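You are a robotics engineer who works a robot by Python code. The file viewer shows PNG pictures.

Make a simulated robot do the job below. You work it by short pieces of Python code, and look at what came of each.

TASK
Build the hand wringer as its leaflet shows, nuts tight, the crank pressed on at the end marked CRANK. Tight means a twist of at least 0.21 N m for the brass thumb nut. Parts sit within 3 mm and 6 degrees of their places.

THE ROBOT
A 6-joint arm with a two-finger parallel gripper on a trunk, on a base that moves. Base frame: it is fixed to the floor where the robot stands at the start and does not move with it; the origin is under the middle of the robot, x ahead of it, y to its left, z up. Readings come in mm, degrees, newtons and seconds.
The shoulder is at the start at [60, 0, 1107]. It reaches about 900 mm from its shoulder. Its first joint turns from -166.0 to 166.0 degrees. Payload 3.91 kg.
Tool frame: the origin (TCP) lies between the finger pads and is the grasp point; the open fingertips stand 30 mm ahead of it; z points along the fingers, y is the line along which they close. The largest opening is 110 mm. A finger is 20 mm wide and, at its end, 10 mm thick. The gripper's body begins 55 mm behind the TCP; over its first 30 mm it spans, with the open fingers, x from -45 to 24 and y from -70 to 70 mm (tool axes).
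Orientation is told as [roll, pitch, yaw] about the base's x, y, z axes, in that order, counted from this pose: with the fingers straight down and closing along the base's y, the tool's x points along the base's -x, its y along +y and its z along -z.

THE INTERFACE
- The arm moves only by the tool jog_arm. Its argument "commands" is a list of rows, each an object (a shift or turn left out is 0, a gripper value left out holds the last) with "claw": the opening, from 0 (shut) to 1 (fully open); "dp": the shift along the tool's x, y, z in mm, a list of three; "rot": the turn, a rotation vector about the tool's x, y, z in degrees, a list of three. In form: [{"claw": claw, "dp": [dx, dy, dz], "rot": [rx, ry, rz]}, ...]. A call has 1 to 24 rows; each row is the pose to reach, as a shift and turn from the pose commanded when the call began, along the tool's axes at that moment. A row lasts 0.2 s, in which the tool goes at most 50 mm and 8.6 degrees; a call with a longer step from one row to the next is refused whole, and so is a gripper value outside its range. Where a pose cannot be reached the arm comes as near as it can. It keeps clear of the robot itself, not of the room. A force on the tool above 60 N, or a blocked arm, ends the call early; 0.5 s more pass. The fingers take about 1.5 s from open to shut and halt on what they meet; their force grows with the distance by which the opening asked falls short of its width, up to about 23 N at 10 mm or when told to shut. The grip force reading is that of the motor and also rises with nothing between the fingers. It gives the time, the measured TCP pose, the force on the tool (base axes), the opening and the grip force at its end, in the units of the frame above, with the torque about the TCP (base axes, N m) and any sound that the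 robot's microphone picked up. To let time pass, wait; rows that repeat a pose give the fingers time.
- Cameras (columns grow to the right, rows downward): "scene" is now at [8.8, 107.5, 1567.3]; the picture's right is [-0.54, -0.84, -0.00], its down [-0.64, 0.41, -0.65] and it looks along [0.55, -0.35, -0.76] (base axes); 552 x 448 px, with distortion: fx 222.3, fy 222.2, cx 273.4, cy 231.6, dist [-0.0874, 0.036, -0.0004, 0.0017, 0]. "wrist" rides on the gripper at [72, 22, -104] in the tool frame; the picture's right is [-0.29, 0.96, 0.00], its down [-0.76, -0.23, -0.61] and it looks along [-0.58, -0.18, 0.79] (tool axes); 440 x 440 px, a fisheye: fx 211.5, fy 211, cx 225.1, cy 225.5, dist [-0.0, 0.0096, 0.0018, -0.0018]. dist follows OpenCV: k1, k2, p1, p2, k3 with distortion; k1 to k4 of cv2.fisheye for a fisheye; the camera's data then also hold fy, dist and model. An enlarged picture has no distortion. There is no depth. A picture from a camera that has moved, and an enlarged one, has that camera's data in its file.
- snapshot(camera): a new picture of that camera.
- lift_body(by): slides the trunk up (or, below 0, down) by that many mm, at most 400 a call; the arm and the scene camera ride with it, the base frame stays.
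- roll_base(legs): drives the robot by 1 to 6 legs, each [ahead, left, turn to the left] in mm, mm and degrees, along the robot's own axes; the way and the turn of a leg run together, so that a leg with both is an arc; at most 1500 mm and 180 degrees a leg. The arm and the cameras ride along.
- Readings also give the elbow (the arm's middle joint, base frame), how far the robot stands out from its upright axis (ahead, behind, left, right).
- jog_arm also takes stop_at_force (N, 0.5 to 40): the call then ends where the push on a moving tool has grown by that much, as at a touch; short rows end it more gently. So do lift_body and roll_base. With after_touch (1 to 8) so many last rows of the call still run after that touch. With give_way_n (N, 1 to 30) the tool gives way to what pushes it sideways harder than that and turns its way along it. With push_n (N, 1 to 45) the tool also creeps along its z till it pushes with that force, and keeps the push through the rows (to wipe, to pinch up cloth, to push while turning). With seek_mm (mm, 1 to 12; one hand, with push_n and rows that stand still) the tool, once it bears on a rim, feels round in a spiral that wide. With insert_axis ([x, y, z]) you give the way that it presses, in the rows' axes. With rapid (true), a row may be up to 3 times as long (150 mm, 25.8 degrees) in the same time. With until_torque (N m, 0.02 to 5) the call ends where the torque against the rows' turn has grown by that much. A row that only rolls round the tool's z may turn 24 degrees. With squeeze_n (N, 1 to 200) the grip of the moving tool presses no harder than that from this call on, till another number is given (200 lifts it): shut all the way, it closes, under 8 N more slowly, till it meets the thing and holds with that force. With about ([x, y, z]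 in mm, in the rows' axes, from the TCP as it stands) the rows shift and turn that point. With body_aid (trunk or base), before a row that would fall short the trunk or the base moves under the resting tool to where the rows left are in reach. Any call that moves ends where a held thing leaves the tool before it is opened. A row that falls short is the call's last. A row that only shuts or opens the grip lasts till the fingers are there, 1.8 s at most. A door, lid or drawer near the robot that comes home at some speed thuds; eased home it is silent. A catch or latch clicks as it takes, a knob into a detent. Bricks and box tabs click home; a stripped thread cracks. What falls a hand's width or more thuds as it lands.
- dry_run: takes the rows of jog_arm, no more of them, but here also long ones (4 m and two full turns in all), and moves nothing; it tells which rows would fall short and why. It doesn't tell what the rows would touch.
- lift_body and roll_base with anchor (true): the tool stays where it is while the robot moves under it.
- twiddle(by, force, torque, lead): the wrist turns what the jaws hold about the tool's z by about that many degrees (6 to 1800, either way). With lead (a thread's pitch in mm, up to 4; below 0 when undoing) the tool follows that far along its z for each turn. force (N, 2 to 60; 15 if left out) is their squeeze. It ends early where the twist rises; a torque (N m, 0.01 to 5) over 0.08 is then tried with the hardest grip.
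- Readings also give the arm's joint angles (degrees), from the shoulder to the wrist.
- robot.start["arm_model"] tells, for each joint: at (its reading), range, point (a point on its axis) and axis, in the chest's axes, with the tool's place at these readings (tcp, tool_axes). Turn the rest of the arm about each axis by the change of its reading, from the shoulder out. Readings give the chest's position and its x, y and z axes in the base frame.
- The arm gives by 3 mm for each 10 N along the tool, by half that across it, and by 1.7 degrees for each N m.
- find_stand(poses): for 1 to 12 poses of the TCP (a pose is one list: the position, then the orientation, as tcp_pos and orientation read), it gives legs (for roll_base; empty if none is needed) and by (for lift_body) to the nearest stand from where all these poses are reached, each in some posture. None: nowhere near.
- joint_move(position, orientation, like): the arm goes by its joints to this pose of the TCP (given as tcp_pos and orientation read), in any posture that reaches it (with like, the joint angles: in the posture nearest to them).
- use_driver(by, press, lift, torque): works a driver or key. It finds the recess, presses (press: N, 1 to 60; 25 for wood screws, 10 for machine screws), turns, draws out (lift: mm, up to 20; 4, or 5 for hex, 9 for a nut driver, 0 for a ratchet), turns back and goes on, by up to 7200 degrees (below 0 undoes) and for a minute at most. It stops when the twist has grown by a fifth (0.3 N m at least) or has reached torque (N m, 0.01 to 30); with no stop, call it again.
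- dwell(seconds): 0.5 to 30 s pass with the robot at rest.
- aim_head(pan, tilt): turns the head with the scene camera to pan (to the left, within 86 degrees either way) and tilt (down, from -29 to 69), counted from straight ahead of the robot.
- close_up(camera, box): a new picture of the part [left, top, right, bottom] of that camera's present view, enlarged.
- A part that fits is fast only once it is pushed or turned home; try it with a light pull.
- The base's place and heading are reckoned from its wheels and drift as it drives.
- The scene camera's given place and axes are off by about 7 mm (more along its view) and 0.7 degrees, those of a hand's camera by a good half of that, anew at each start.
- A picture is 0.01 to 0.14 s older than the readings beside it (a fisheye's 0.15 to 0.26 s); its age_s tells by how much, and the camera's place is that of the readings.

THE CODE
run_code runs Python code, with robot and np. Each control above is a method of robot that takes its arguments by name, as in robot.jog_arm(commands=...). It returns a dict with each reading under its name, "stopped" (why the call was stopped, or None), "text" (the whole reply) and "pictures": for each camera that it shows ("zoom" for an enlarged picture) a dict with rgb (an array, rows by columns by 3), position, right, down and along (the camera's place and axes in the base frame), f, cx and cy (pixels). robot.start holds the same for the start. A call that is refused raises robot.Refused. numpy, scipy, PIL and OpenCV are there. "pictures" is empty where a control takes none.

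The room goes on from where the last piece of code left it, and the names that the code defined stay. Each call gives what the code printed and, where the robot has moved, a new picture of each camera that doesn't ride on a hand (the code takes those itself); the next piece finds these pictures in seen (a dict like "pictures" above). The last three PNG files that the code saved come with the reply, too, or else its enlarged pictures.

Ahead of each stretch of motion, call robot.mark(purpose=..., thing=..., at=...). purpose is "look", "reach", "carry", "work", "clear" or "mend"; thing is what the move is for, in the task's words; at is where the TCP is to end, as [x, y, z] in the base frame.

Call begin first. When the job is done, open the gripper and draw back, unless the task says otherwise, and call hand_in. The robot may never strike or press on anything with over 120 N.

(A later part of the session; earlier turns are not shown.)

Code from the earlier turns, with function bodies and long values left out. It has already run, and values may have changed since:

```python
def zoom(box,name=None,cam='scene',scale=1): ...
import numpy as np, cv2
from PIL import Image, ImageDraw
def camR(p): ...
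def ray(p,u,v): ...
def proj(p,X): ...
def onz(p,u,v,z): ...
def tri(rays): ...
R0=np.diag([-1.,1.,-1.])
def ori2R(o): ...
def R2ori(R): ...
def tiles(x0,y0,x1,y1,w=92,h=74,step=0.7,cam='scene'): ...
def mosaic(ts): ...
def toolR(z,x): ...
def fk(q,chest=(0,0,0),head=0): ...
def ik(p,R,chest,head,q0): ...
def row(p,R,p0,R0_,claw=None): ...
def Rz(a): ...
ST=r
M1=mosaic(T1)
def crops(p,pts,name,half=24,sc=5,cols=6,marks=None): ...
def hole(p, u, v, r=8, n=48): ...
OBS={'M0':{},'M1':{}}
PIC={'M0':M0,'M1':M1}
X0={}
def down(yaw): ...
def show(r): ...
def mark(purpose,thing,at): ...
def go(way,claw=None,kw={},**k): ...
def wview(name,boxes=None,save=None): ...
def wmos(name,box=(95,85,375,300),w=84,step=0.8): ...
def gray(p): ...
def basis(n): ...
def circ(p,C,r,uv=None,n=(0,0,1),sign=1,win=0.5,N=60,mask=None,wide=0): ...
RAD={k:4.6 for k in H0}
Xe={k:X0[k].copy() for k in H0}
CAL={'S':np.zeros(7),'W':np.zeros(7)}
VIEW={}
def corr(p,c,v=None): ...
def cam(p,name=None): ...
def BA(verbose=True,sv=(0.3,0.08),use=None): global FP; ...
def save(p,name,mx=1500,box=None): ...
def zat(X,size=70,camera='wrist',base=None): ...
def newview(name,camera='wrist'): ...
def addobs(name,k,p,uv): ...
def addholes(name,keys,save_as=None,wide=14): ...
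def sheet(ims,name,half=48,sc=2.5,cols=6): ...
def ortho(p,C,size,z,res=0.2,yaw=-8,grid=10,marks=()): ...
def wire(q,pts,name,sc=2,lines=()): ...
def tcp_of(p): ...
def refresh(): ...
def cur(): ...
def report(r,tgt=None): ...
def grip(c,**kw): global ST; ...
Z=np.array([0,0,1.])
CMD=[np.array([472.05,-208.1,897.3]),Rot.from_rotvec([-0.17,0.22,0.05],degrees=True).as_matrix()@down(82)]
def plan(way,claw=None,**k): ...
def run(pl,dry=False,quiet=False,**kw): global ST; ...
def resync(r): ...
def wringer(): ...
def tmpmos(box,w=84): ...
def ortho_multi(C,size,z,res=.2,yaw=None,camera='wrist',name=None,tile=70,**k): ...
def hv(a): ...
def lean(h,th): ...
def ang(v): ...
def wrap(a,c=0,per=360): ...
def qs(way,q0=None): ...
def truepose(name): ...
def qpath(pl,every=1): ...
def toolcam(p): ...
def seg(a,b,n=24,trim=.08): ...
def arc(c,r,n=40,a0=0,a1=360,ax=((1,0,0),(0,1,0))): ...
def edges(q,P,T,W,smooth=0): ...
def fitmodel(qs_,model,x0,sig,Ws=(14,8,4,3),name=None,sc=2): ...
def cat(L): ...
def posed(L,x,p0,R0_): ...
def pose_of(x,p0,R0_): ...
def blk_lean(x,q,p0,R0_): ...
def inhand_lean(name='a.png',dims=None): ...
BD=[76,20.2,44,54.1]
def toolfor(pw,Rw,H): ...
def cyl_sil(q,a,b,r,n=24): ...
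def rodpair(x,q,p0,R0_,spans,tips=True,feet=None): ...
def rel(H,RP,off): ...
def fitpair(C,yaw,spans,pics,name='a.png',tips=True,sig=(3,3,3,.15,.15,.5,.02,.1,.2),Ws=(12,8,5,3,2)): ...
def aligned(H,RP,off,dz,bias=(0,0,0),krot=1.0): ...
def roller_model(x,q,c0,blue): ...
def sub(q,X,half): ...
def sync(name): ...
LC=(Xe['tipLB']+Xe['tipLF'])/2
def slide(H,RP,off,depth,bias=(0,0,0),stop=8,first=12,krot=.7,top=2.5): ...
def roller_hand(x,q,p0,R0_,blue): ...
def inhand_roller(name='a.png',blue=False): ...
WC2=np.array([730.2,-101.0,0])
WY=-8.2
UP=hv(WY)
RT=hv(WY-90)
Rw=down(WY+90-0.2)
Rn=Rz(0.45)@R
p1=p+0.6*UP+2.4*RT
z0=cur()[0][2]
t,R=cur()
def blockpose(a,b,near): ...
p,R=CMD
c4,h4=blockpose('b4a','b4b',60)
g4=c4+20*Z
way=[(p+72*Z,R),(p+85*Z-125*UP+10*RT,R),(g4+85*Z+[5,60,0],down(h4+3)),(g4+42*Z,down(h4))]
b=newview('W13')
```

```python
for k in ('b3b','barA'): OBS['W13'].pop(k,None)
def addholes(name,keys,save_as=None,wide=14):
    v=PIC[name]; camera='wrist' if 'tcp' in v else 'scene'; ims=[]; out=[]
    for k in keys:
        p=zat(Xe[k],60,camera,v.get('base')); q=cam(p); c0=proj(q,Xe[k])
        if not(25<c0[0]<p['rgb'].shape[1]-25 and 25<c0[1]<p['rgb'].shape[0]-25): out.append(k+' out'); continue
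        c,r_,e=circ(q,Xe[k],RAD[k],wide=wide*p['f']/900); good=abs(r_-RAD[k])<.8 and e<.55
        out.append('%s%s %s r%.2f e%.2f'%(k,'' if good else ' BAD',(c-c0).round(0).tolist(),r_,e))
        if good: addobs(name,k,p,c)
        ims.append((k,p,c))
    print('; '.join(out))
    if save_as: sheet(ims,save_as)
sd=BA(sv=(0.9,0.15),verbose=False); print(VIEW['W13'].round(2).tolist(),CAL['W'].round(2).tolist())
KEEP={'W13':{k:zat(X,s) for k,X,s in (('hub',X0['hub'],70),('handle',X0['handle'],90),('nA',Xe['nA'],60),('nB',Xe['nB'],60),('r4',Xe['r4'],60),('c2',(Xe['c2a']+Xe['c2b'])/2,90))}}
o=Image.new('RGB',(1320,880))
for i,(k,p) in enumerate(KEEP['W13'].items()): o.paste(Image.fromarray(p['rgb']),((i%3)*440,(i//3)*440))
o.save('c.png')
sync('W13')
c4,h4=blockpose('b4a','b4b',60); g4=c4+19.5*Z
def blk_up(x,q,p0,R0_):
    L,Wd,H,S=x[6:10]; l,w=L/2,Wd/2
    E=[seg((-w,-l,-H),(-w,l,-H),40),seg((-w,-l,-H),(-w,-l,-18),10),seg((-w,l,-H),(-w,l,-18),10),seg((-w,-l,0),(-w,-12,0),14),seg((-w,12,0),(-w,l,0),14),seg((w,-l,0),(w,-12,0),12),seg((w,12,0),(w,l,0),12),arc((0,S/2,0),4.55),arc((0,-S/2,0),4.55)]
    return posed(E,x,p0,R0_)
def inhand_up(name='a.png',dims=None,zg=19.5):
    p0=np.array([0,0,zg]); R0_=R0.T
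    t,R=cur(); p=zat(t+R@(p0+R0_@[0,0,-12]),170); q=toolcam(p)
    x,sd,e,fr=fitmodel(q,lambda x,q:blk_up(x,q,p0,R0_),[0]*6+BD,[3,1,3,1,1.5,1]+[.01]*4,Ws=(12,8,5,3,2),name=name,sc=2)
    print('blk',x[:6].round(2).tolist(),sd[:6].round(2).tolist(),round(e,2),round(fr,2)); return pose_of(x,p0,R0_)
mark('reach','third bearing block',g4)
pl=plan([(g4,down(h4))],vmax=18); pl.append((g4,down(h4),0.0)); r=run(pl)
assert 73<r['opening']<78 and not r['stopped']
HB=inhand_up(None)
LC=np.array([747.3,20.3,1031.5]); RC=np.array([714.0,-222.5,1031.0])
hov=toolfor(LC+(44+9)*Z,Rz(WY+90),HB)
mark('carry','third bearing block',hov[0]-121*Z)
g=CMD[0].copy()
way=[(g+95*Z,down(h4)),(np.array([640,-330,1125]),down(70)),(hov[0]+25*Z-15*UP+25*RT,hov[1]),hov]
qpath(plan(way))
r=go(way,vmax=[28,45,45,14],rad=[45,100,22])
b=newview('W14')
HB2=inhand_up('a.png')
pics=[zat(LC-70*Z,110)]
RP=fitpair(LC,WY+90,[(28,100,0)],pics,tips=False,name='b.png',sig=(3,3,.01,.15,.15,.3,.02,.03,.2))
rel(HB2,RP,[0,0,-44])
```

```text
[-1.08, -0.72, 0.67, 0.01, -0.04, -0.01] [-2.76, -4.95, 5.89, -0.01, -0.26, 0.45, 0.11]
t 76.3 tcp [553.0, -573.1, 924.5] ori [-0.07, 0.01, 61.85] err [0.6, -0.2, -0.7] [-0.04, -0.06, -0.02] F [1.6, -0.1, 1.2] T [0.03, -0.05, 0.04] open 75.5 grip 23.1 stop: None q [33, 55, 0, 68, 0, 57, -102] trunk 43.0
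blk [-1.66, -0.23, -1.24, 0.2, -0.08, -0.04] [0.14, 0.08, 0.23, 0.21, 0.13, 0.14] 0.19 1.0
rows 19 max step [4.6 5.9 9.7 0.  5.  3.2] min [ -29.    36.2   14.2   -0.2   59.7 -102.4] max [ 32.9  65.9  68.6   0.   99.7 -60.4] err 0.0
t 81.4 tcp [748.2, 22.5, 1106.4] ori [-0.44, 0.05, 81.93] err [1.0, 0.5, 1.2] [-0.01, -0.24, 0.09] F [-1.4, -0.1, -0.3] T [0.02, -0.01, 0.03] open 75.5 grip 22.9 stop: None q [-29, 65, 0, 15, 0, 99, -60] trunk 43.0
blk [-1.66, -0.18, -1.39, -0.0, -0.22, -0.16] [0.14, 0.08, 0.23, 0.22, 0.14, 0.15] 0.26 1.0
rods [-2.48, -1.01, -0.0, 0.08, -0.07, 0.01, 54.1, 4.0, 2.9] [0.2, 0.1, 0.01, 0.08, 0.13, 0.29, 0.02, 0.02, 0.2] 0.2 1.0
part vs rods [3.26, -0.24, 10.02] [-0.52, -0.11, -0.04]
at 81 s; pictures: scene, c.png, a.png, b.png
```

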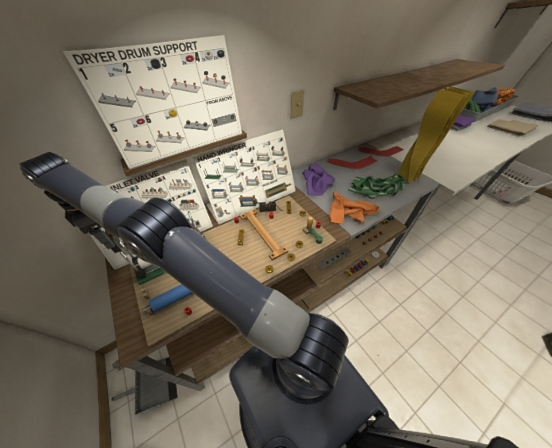

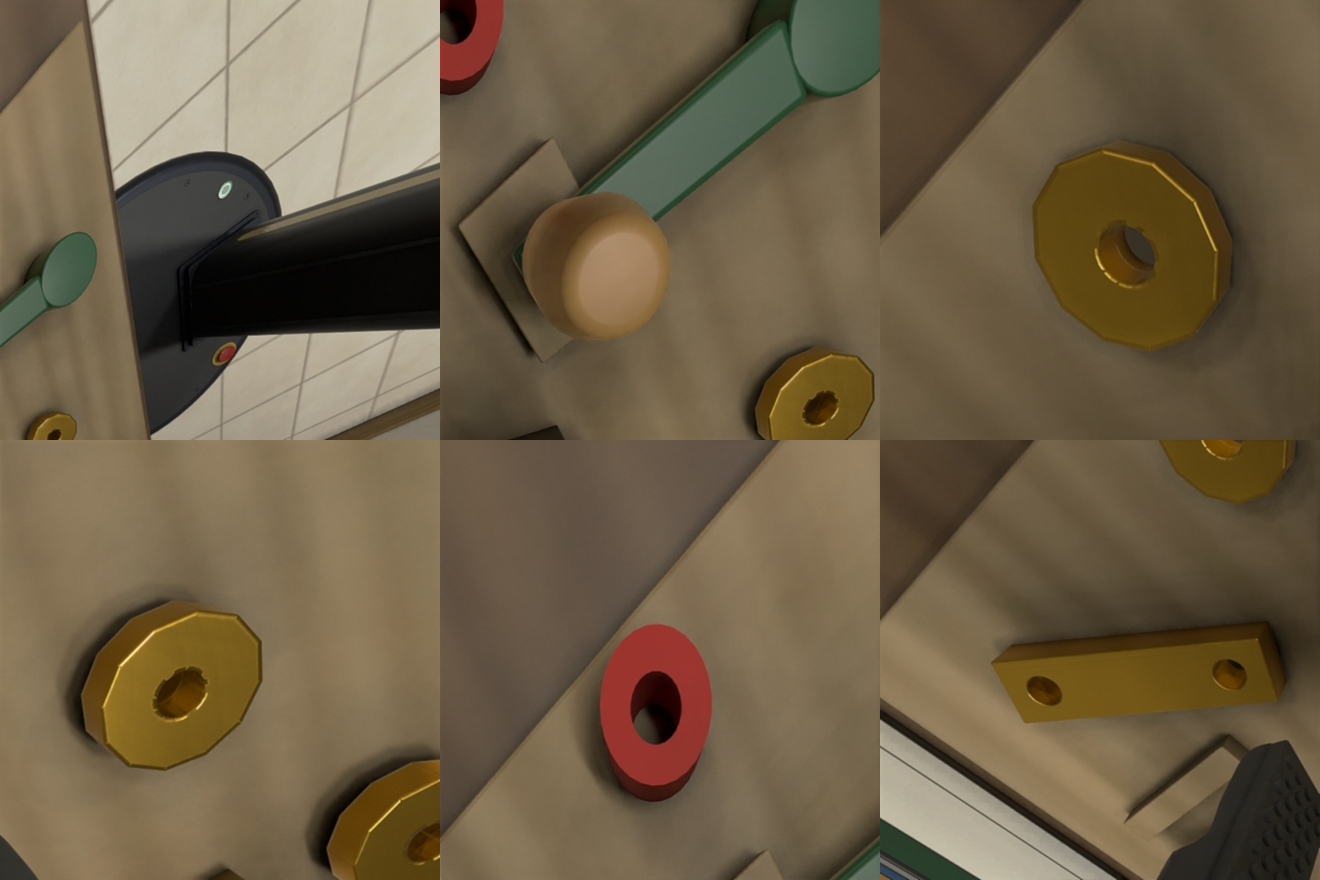

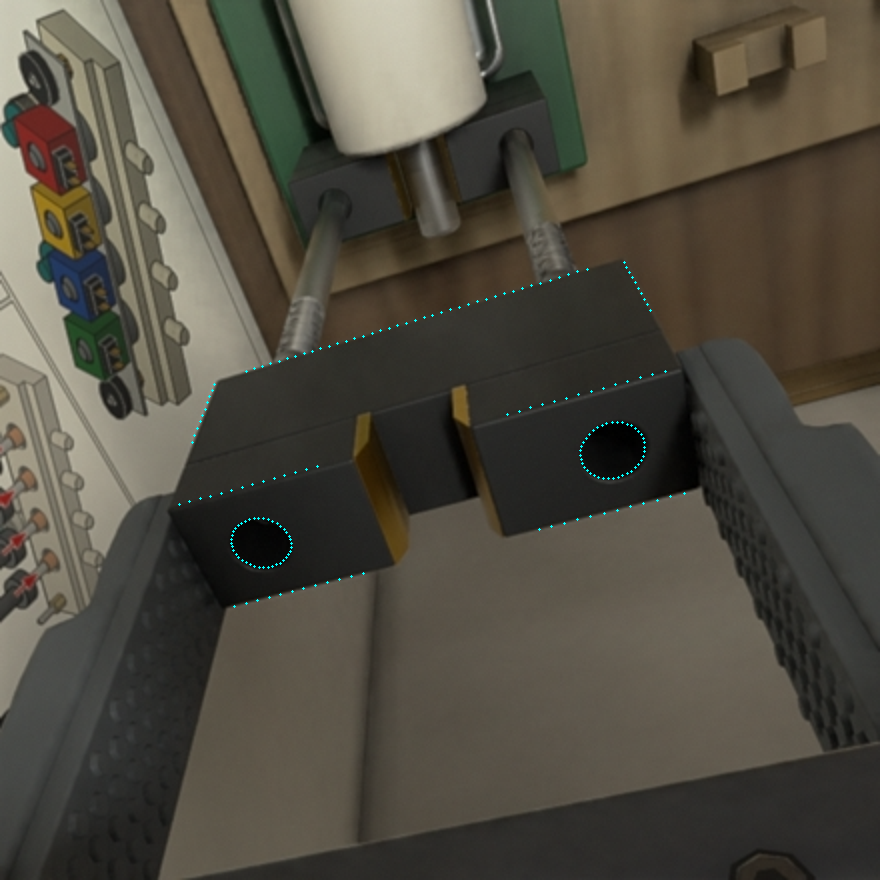

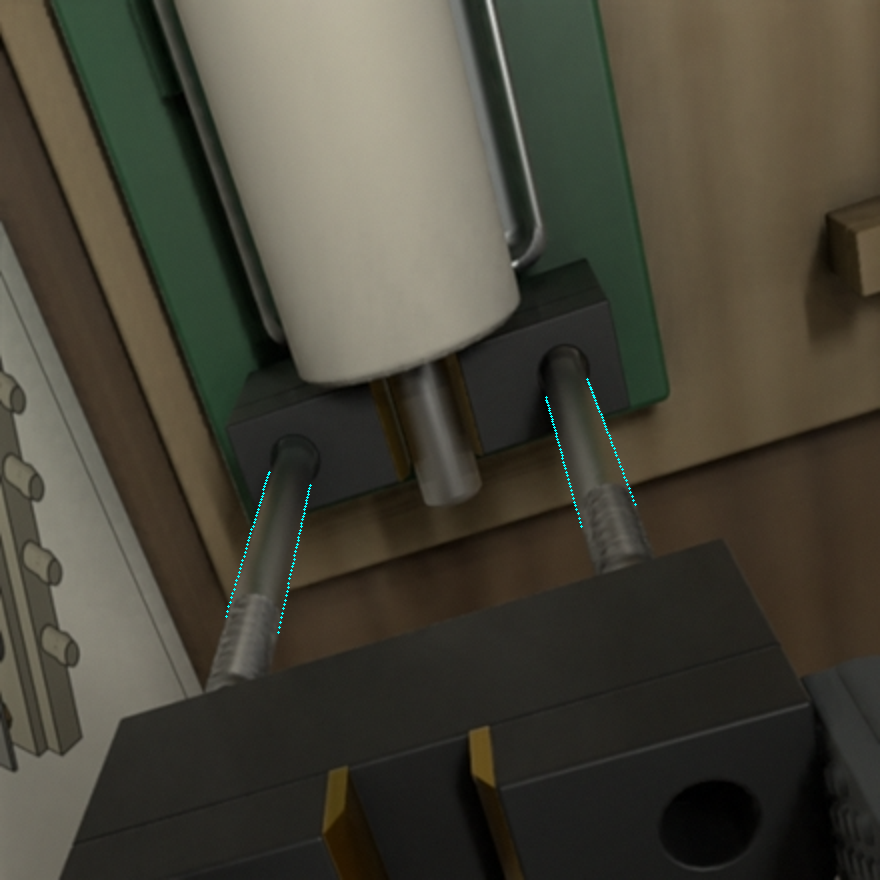

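```python
def lowblk(x,q,p0,R0_):
    l,w=38,10.1
    E=[seg((-w,-l,0),(-w,-25,0),8),seg((-w,22,0),(-w,l,0),10),seg((w,-l,0),(w,-34,0),4),seg((w,-20,0),(w,-10,0),8),seg((w,10,0),(w,20,0),8),seg((w,33,0),(w,l,0),4),seg((-w,l,0),(w,l,0),14),seg((-w,-l,0),(w,-l,0),14)]
    return posed(E,x,p0,R0_)
def fitlow(C,yaw,pic,name='a.png',model=lowblk):
    t,R=cur(); p0=R.T@(C-t); R0_=R.T@Rz(yaw)
    x,sd,e,fr=fitmodel(toolcam(pic),lambda x,q:model(x,q,p0,R0_),[0]*6,[3,3,2,.1,.1,.5],Ws=(8,5,3,2),name=name)
    print('low',x.round(2).tolist(),sd.round(2).tolist(),round(e,2),round(fr,2)); return pose_of(x,p0,R0_)
t,R=cur(); C=t+R@RP[0]; C[2]=920
LP=fitlow(C,WY+90,zat(C,80))
rel(HB2,LP,[0,0,-44])
```

```text
low [0.4, 0.47, -1.0, 0.0, 0.0, 0.06] [0.13, 0.07, 0.5, 0.1, 0.1, 0.12] 0.11 0.94
part vs rods [2.85, -0.73, 122.52] [-0.44, -0.18, -0.09]
at 81 s; pictures: a.png
```

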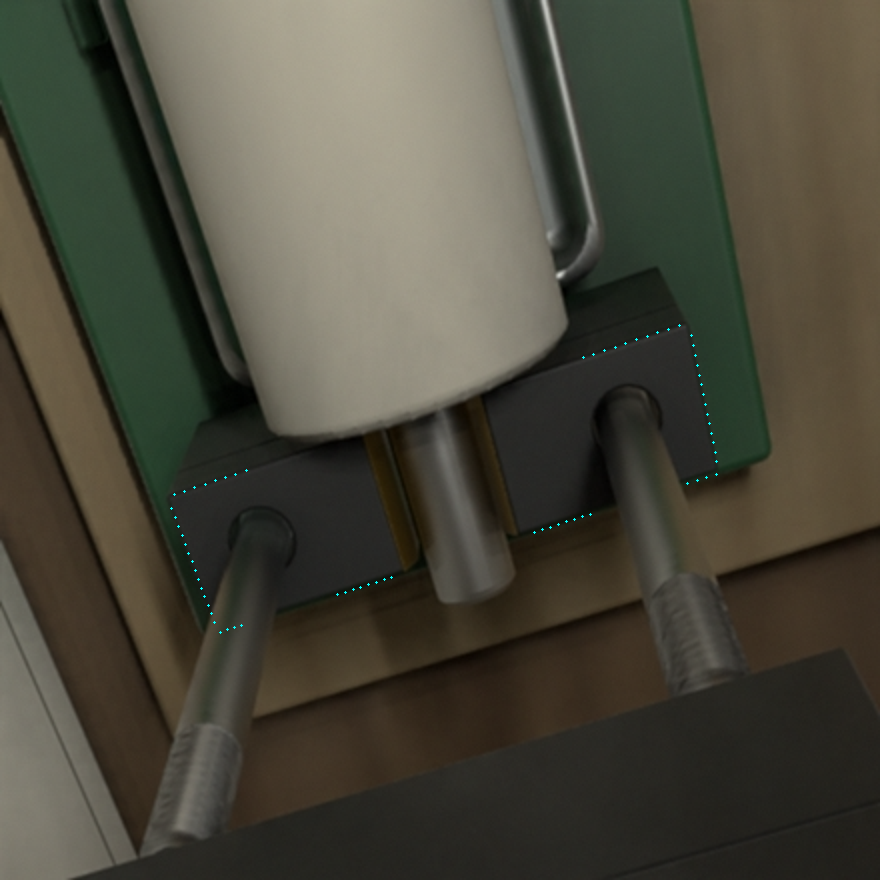

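```python
mark('carry','third bearing block',CMD[0]-122*Z)
r=slide(HB2,RP,[0,0,-44],112.5,bias=(.15,0,0),top=3.5)
b=newview('W15'); Image.fromarray(b['rgb']).resize((880,880),Image.LANCZOS).save('b.png')
```

```text
t 83.2 tcp [750.0, 18.8, 1095.1] ori [-0.06, -0.1, 81.93] err [3.7, -0.4, 117.3] [0.22, -0.26, 0.06] F [0.5, -0.4, 1.1] T [-0.01, -0.01, -0.04] open 75.5 grip 23.2 stop: stopped in row 6: the force on the tool changed by as much as was asked; the commanded pose now lies on the row's line, as far along as the tool got q [-29, 65, 0, 18, 0, 97, -61] trunk 43.0
   > stopped in row 6: the force on the tool changed by as much as was asked; the commanded pose now lies on the row's line, as far along as the tool got
depth reached 1.3 of 112.5
at 83 s; pictures: scene, b.png
```

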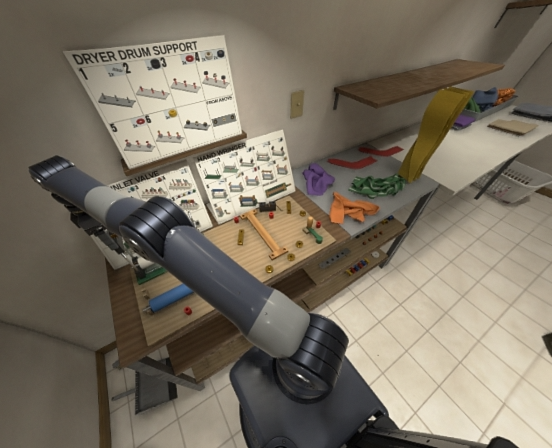

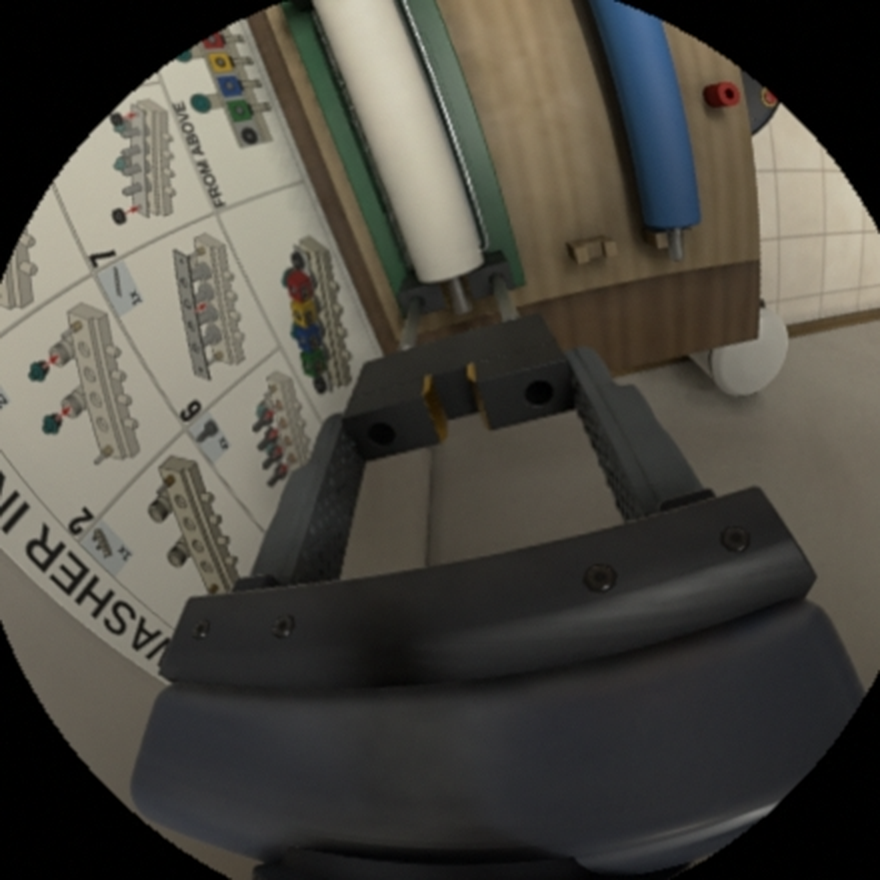

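```python
print(ST['tcp_pos'],ST['orientation'],ST['chest position'],ST['chest axes'])
HB2=inhand_up('a.png')
pics=[zat(LC-70*Z,110)]
RP=fitpair(LC-[0,2.5,0],WY+90,[(36,100,0)],pics,tips=False,name='b.png',sig=(3,3,.01,.15,.15,.3,.02,.03,.2))
rel(HB2,RP,[0,0,-44])
t,R=cur(); C=t+R@RP[0]; C[2]=920
LP=fitlow(C,WY+90,zat(C,80),None)
rel(HB2,LP,[0,0,-44])
```

```text
[748.4, 18.0, 1096.0] [0.0, 0.0, 81.8] [77.3, -207.9, 1105.8] [[0.9912, -0.1327, -0.0011], [0.1327, 0.9912, -0.0012], [0.0013, 0.001, 1.0]]
blk [-1.67, -0.19, -1.37, 0.03, -0.17, -0.1] [0.14, 0.08, 0.23, 0.22, 0.15, 0.15] 0.28 1.0
rods [2.76, -2.07, 0.0, 0.01, -0.05, 0.02, 54.1, 4.0, 2.9] [0.21, 0.12, 0.01, 0.09, 0.13, 0.29, 0.02, 0.02, 0.2] 0.21 1.0
part vs rods [-2.83, -0.64, -1.32] [-0.04, -0.23, 0.01]
low [0.27, 0.42, -1.41, -0.01, 0.01, 0.22] [0.14, 0.07, 0.47, 0.1, 0.1, 0.13] 0.31 1.0
part vs rods [-3.13, -1.07, 111.59] [-0.02, -0.29, -0.19]
at 83 s; pictures: a.png, b.png
```

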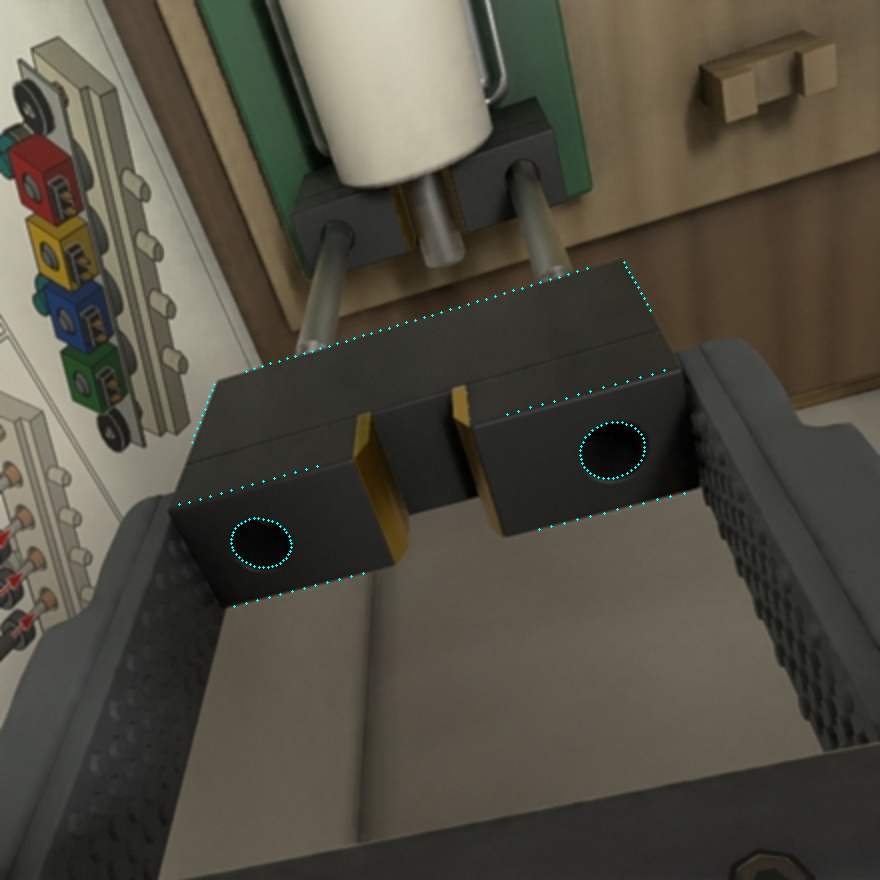

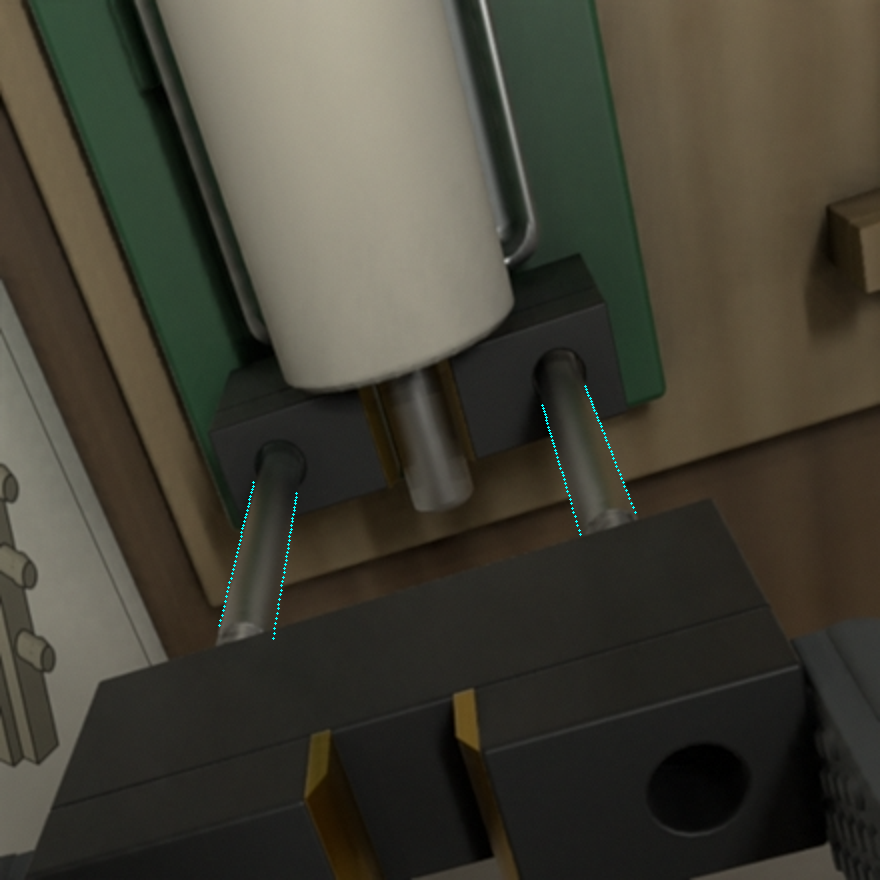

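```python
mark('mend','third bearing block',CMD[0]+[0,3,2])
A=aligned(HB2,RP,[0,0,-44],-1.32+2.0,bias=(0,0,0),krot=0)
r=run(plan([(CMD[0]+1.5*Z,CMD[1]),A],vmax=1.2,rad=.5,ease=False))
def meas_up(C,name=None,s0=36):
    HB2=inhand_up(None)
    RP=fitpair(C,WY+90,[(s0,100 if C[2]>0 else 60,0)],[zat(C-70*Z,110)],tips=False,name=name,sig=(3,3,.01,.15,.15,.3,.02,.03,.2))
    rel(HB2,RP,[0,0,-44]); return HB2,RP
LC[2]=1030.3
HB2,RP=meas_up(LC)
```

```text
t 84.4 tcp [746.8, 22.3, 1097.6] ori [0.03, -0.12, 81.86] err [-2.2, 1.0, 0.1] [0.03, 0.08, -0.07] F [0.2, 0.1, -1.0] T [-0.03, 0.02, 0.0] open 75.5 grip 23.2 stop: None q [-29, 65, 0, 17, 0, 98, -61] trunk 43.0
blk [-1.67, -0.18, -1.37, 0.02, -0.19, -0.11] [0.14, 0.08, 0.23, 0.22, 0.14, 0.15] 0.27 1.0
rods [0.91, 0.15, 0.0, 0.05, -0.05, 0.02, 54.1, 4.0, 2.9] [0.21, 0.12, 0.01, 0.09, 0.13, 0.29, 0.02, 0.02, 0.2] 0.2 1.0
part vs rods [-0.4, 0.5, 2.46] [-0.0, -0.26, -0.07]
at 84 s; pictures: scene, 515_zoom.png, 517_zoom.png
```

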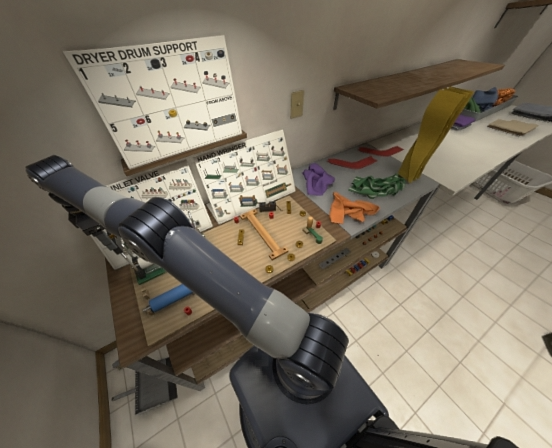

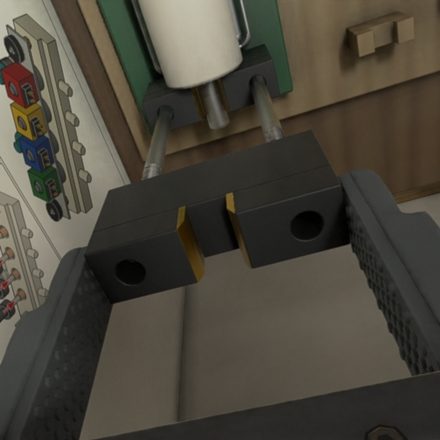

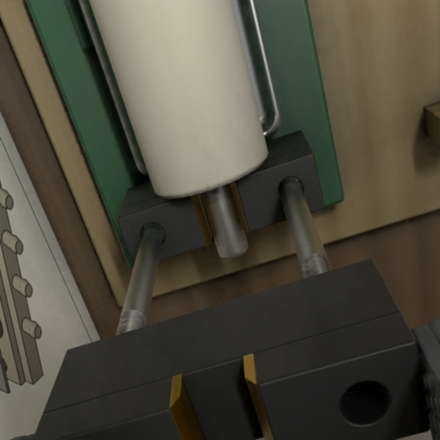

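```python
def slide(H,RP,off,depth,bias=(0,0,0),stop=8,krot=.7,top=2.5,step=9):
    A=lambda dz: aligned(H,RP,off,dz,bias=bias,krot=krot)
    d0=(RP[1].T@(H[0]+H[1]@np.array(off,float)-RP[0]))[2]; z0=cur()[0][2]
    zs=[z for z in (top+3,top+1.2,top,top-1.2,top-2.6,top-4.3,top-6.5,top-9.5,top-13.5) if z<d0-.3 and z>-depth+5]
    n=int(np.ceil((depth+zs[-1]-4)/step)); n=min(n,21-len(zs)); zs+=list(np.linspace(zs[-1],-depth+4,n+1)[1:])+[-depth+1,-depth-2,-depth-5]
    r=run([(*A(z),None) for z in zs],stop_at_force=stop)
    got=z0-cur()[0][2]-d0; print('depth reached %.1f of %.1f'%(got,depth)); return got
mark('carry','third bearing block',CMD[0]-113*Z)
got=slide(HB2,RP,[0,0,-44],111.5,bias=(-.1,.2,0),krot=0,top=2)
b=newview('W15'); Image.fromarray(b['rgb']).resize((660,660),Image.LANCZOS).save('b.png')
```

```text
t 87.5 tcp [746.1, 21.0, 1063.9] ori [-0.31, -0.05, 81.89] err [-3.2, -0.6, 85.3] [-0.09, -0.24, -0.04] F [2.1, 0.8, -1.5] T [0.02, -0.11, -0.03] open 75.5 grip 22.3 stop: stopped in row 11: the force on the tool changed by as much as was asked; the commanded pose now lies on the row's line, as far along as the tool got q [-29, 65, 0, 23, 0, 92, -61] trunk 43.0
   > stopped in row 11: the force on the tool changed by as much as was asked; the commanded pose now lies on the row's line, as far along as the tool got
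depth reached 31.3 of 111.5
at 88 s; pictures: scene, b.png
```

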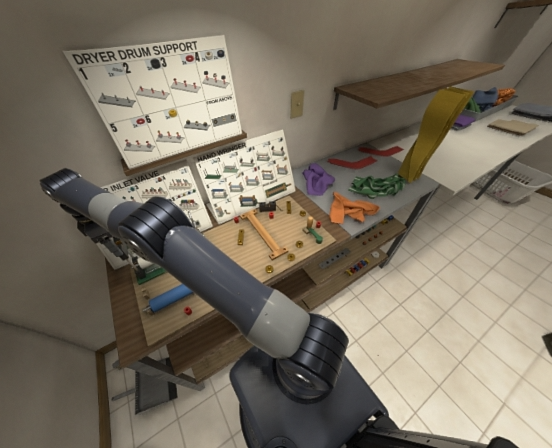

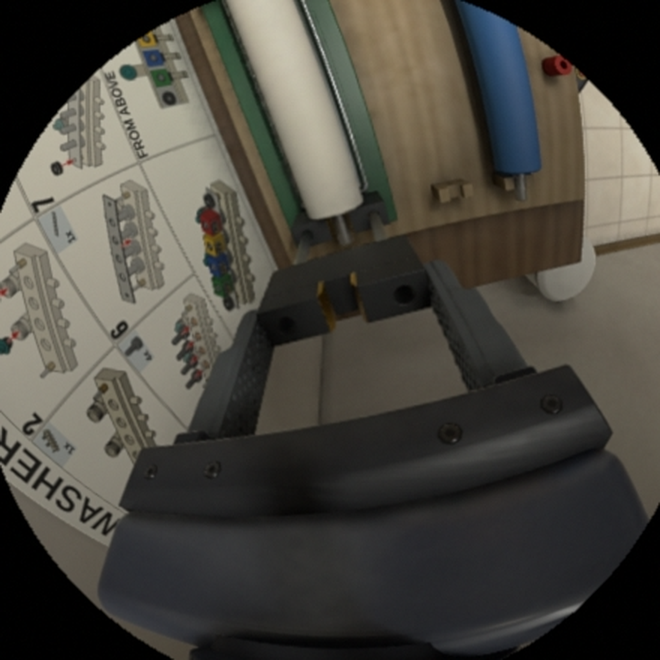

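```python
p,R=CMD; z0=cur()[0][2]; d=np.array([0.6,0.2,0])
pl=[(p+d-z*Z,R,None) for z in [0.5,2,5,10,18,27,36,45,54,63,70,76,79,82,85]]
r=run(pl,stop_at_force=12); print('depth',31.3+z0-cur()[0][2])
b=newview('W15'); Image.fromarray(b['rgb']).resize((660,660),Image.LANCZOS).save('b.png')
```

```text
t 91.9 tcp [748.0, 22.5, 983.9] ori [-0.05, -0.04, 81.96] err [0.7, 0.7, 5.4] [0.03, 0.26, 0.07] F [-0.9, -0.3, 7.9] T [-0.11, 0.06, -0.05] open 75.5 grip 23.1 stop: None q [-29, 69, 0, 30, 0, 82, -60] trunk 43.0
depth 111.3110173661704
at 92 s; pictures: scene, b.png
```

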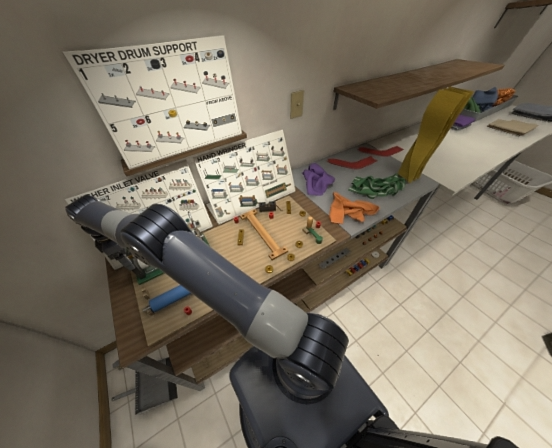

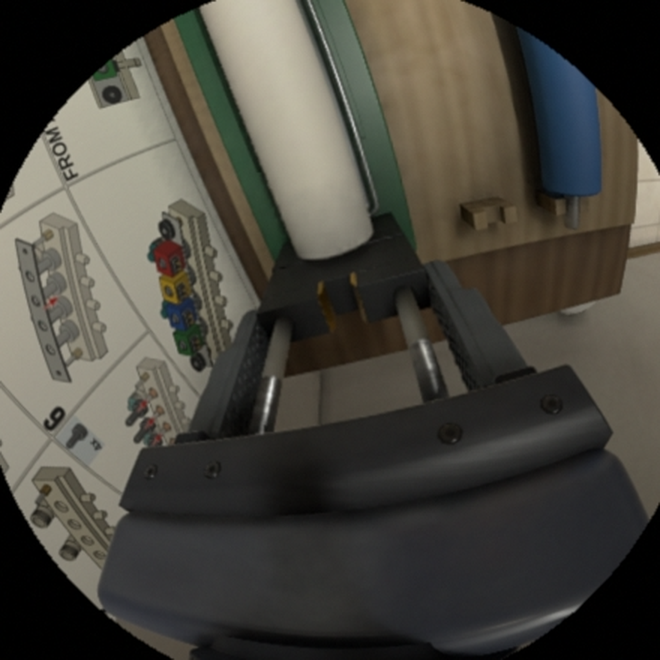

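```python
p,R=CMD
mark('clear','third bearing block',p+80*Z)
r=run([(p+3.5*Z,R,0.81)],quiet=True); p=CMD[0].copy()
c3,h3=blockpose('b3a','b3b',-30); g3=c3+19.5*Z; print(c3,h3)
mark('reach','fourth bearing block',g3)
way=[(p+35*Z+12*RT,R),(p+95*Z+90*RT-20*UP,down(70)),(np.array([680,-330,1085]),down(10)),(g3+95*Z+[-8,15,0],down(h3)),(g3+42*Z,down(h3))]
r=go(way,claw=0.81,rad=[20,70,70,40],vmax=[22,40,48,45,22],wmax=8.2)
b=newview('W16'); Image.fromarray(b['rgb']).resize((660,660),Image.LANCZOS).save('b.png')
addholes('W16',['b3a','b3b','r3','c2a','c2b','barC','barD','r2','c1b','c1a'],'a.png',wide=25)
sd=BA(sv=(1.2,0.15),verbose=False); print(VIEW['W16'].round(2).tolist(),CAL['W'].round(2).tolist(),truepose('W16')[0]-CMD[0])
```

```text
[ 698.7 -552.2  905.6] -33.78872525348342
t 98.0 tcp [697.4, -551.5, 969.1] ori [-0.01, 0.09, -33.74] err [-1.2, 0.7, 1.9] [0.05, 0.08, 0.05] F [0.1, -0.5, 0.7] T [0.01, 0.03, -0.05] open 89.5 grip 0.1 stop: None q [23, 69, 0, 32, 0, 80, 3] trunk 43.0
b3a [-4.0, -5.0] r4.69 e0.32; b3b [-3.0, -5.0] r4.69 e0.33; r3 [-2.0, -4.0] r4.53 e0.10; c2a [-0.0, -4.0] r4.97 e0.20; c2b BAD [1.0, -6.0] r4.91 e0.80; barC [-2.0, -3.0] r5.02 e0.16; barD [-3.0, -4.0] r5.09 e0.23; r2 [-2.0, -2.0] r4.51 e0.05; c1b [-2.0, -0.0] r4.92 e0.23; c1a out
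[0.49, -0.13, 0.64, -0.01, 0.14, -0.04] [-2.63, -4.97, 5.89, -0.0, -0.3, 0.45, 0.07] [-0.7  0.5  2.6]
at 98 s; pictures: scene, b.png, a.png
```

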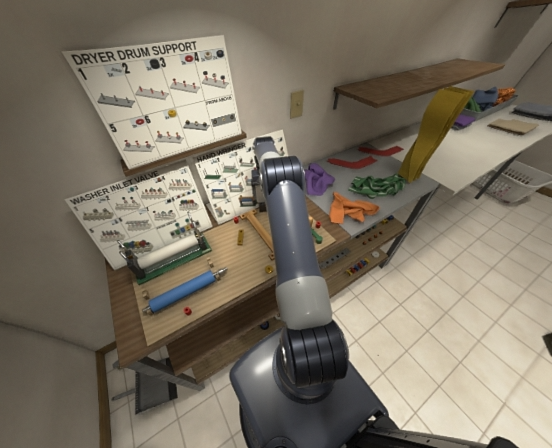

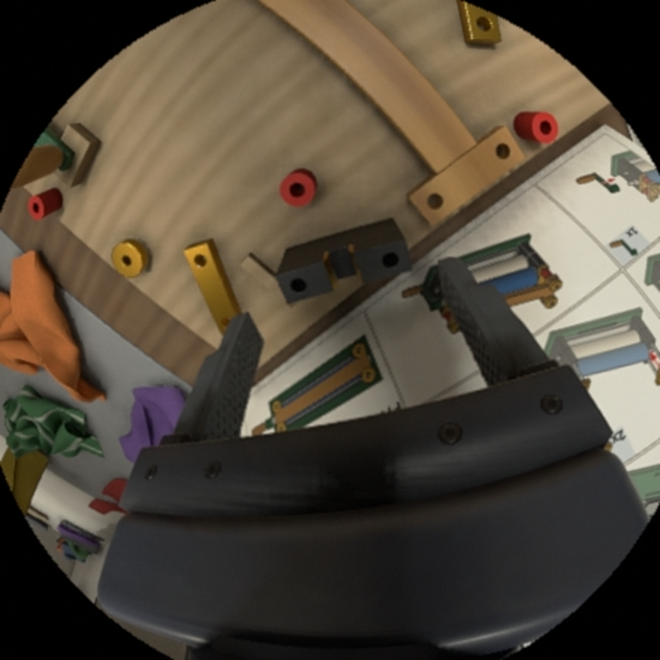

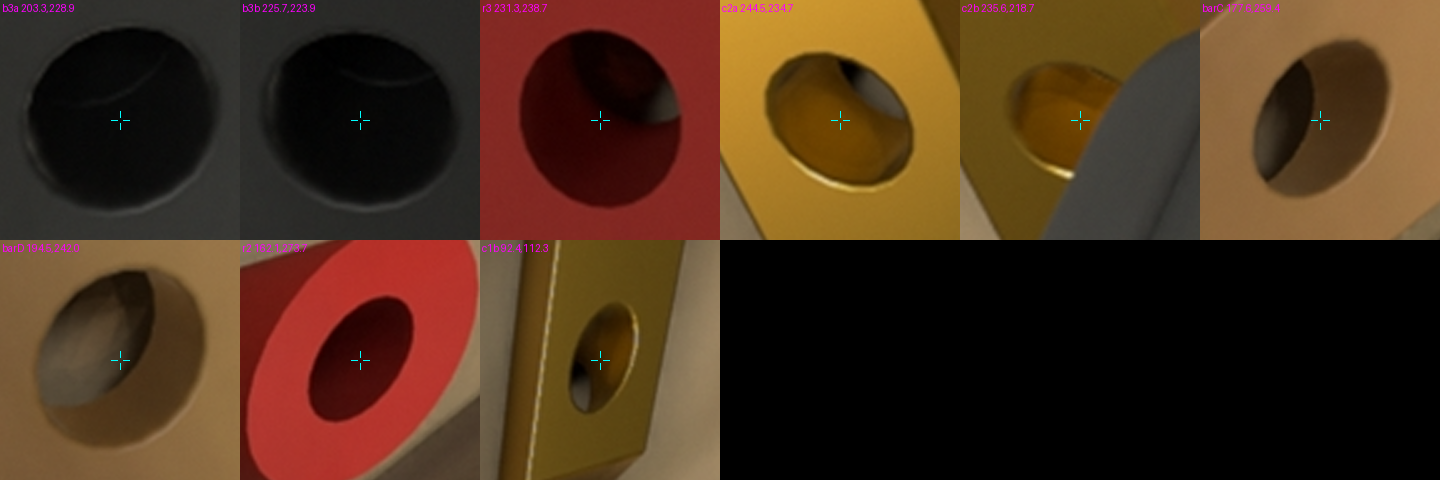

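```python
a=zoom([265,145,385,225],cam='wrist'); b=zoom([355,95,435,175],cam='wrist'); c=zoom([165,215,265,295],cam='wrist'); d=zoom([350,190,440,270],cam='wrist')
o=Image.new('RGB',(1400,1400))
for i,p in enumerate((a,b,c,d)): im=Image.fromarray(p['rgb']).rotate(180); s=700/max(im.size); o.paste(im.resize((int(im.width*s),int(im.height*s)),Image.LANCZOS),((i%2)*700,(i//2)*700))
o.save('a.png')
Image.fromarray(M1['rgb'][60:380,700:1220]).resize((1560,960),Image.LANCZOS).save('b.png')
```

```text
at 98 s; pictures: a.png, b.png
```

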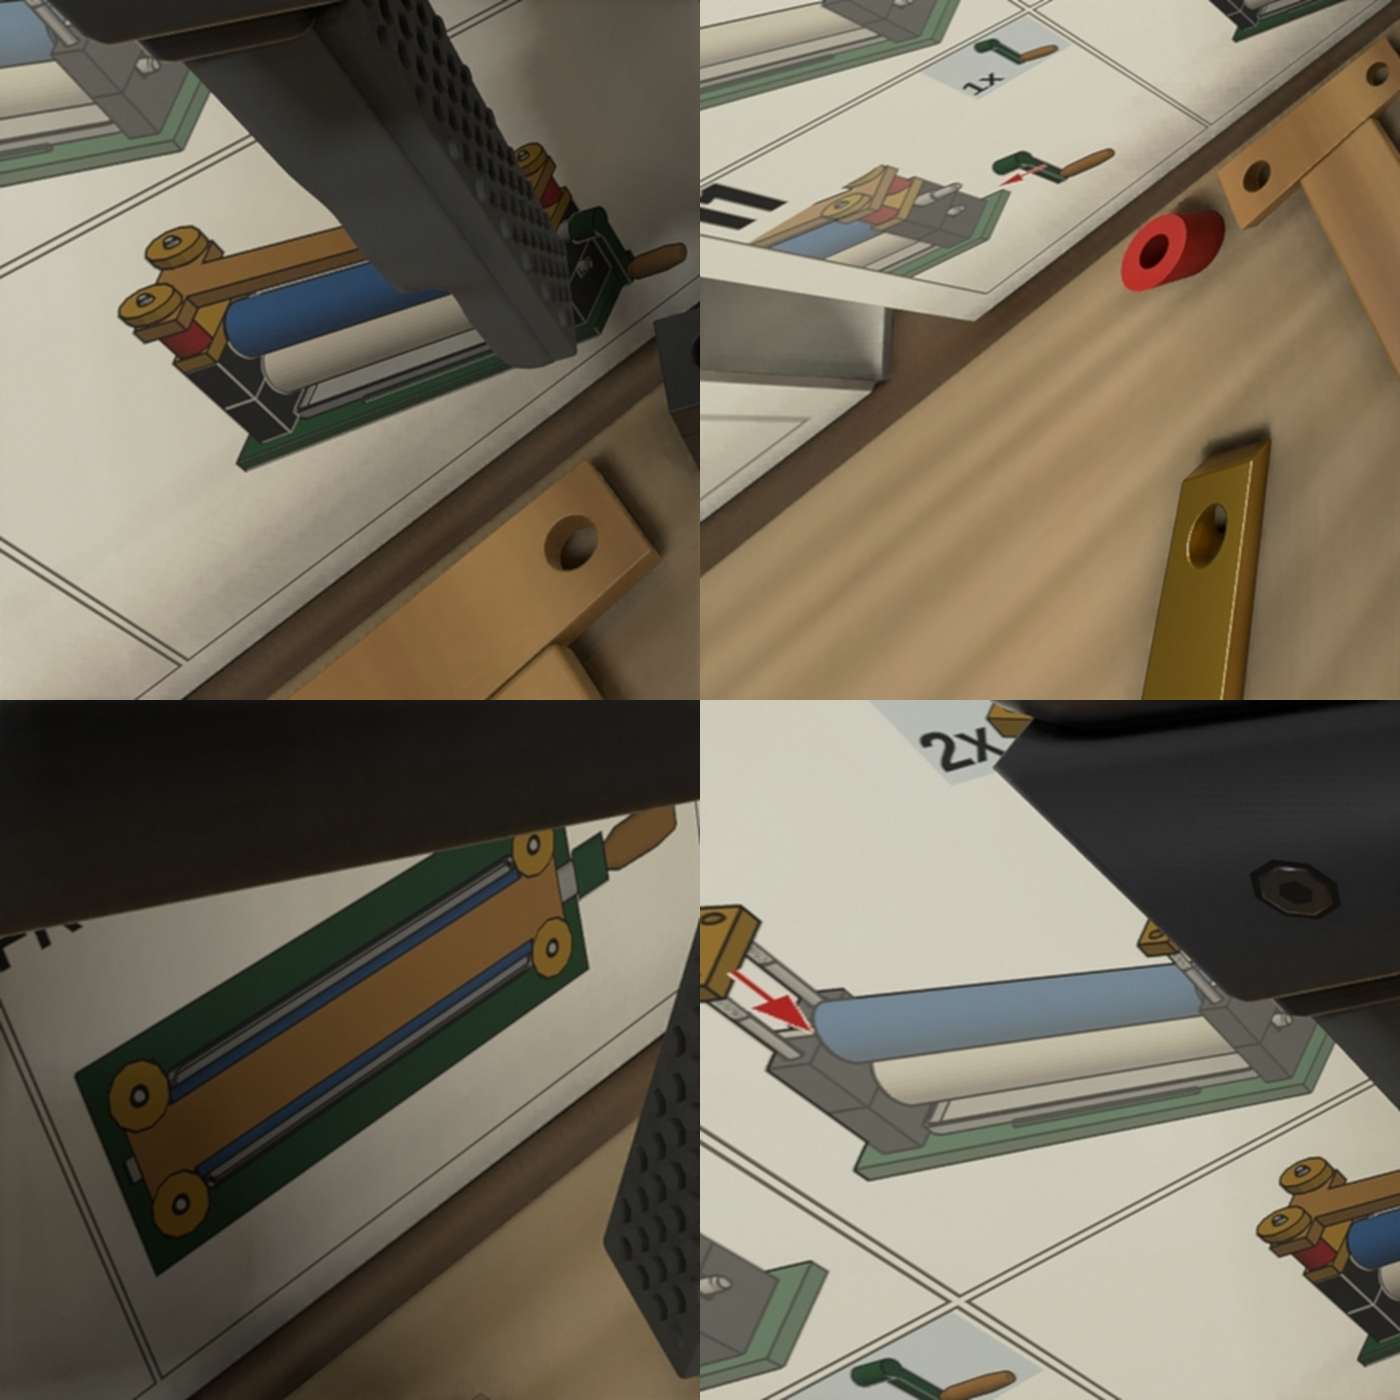

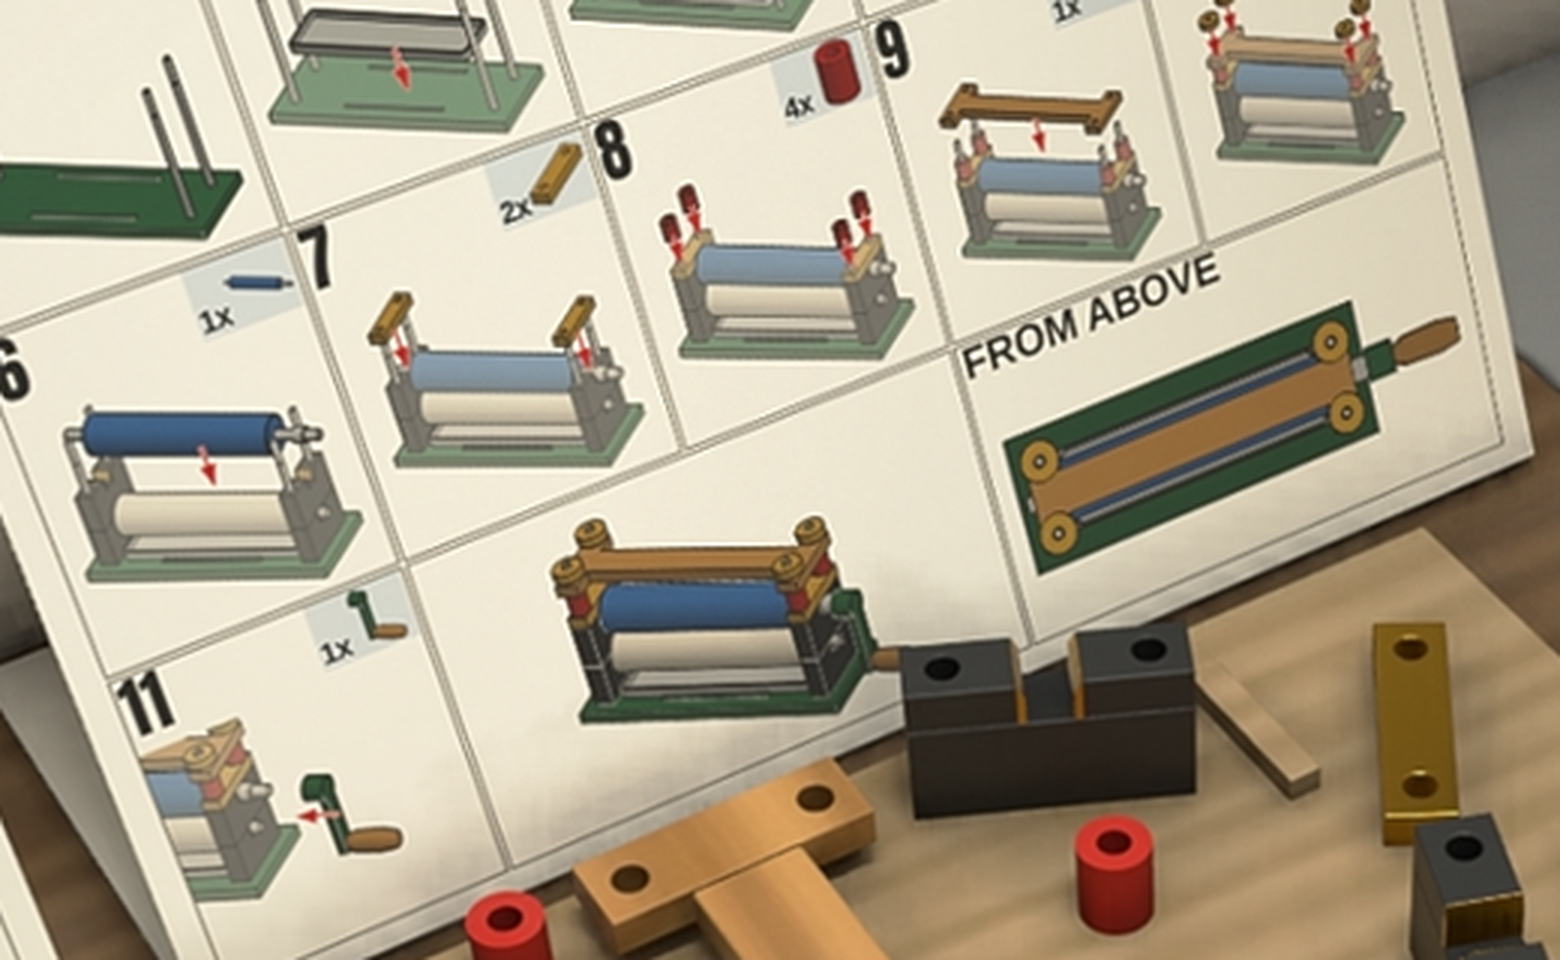

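```python
sync('W16')
c3,h3=blockpose('b3a','b3b',-30); g3=c3+19.5*Z
mark('reach','fourth bearing block',g3)
pl=plan([(g3,down(h3))],vmax=18); pl.append((g3,down(h3),0.0)); r=run(pl)
assert 73<r['opening']<78 and not r['stopped']
HB=inhand_up(None)
LC=np.array([747.5,19.5,1030.5]); RC=np.array([713.5,-222.8,1030.5])
hd=WY-90
hov=toolfor(RC+(44+7)*Z,Rz(hd),HB)
mark('carry','fourth bearing block',hov[0]-119*Z)
g=CMD[0].copy()
way=[(g+95*Z-[12,0,0],down(h3)),(np.array([680,-400,1120]),down(-65)),(hov[0]+25*Z+20*RT,hov[1]),hov]
qpath(plan(way))
r=go(way,vmax=[28,45,40,10],rad=[45,80,22])
def meas_up(C,hd,name=None,s0=36,s1=100):
    HB2=inhand_up(None)
    RP=fitpair(C,hd,[(s0,s1,0)],[zat(C-70*Z,110)],tips=False,name=name,sig=(3,3,.01,.15,.15,.3,.02,.03,.2))
    rel(HB2,RP,[0,0,-44]); return HB2,RP
HB2,RP=meas_up(RC,hd,'a.png',30)
```

```text
t 100.1 tcp [700.1, -552.0, 925.3] ori [-0.07, 0.23, -33.69] err [1.7, 0.3, 0.2] [0.07, 0.23, 0.08] F [-0.4, 1.1, -0.5] T [-0.03, -0.03, -0.01] open 75.3 grip 23.0 stop: None q [23, 72, 0, 33, 0, 76, 3] trunk 43.0
blk [0.31, -0.16, -1.6, 0.14, -0.25, 0.02] [0.14, 0.08, 0.23, 0.22, 0.13, 0.15] 0.2 1.0
rows 14 max step [ 3.4  4.4  4.1  0.1  3.3 10.3] min [-7.  45.1 33.   0.  76.8  2.7] max [23.5 70.2 49.2  0.3 86.6 97.6] err 0.0
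t 104.4 tcp [715.4, -222.9, 1102.3] ori [-0.29, 0.04, -98.28] err [1.7, -0.2, -0.3] [-0.19, 0.17, -0.06] F [-0.6, 0.4, -0.3] T [-0.01, 0.01, 0.01] open 75.3 grip 22.7 stop: None q [-7, 48, 0, 49, 0, 84, 98] trunk 43.0
blk [0.23, -0.17, -1.49, 0.12, -0.42, -0.01] [0.16, 0.09, 0.25, 0.23, 0.15, 0.16] 0.26 1.0
rods [1.76, -0.16, -0.0, 0.03, -0.02, -0.05, 54.1, 3.96, 2.9] [0.21, 0.11, 0.01, 0.09, 0.13, 0.29, 0.02, 0.02, 0.2] 0.19 1.0
part vs rods [-1.47, 1.67, 6.78] [-0.19, -0.36, -0.04]
at 104 s; pictures: scene, a.png
```

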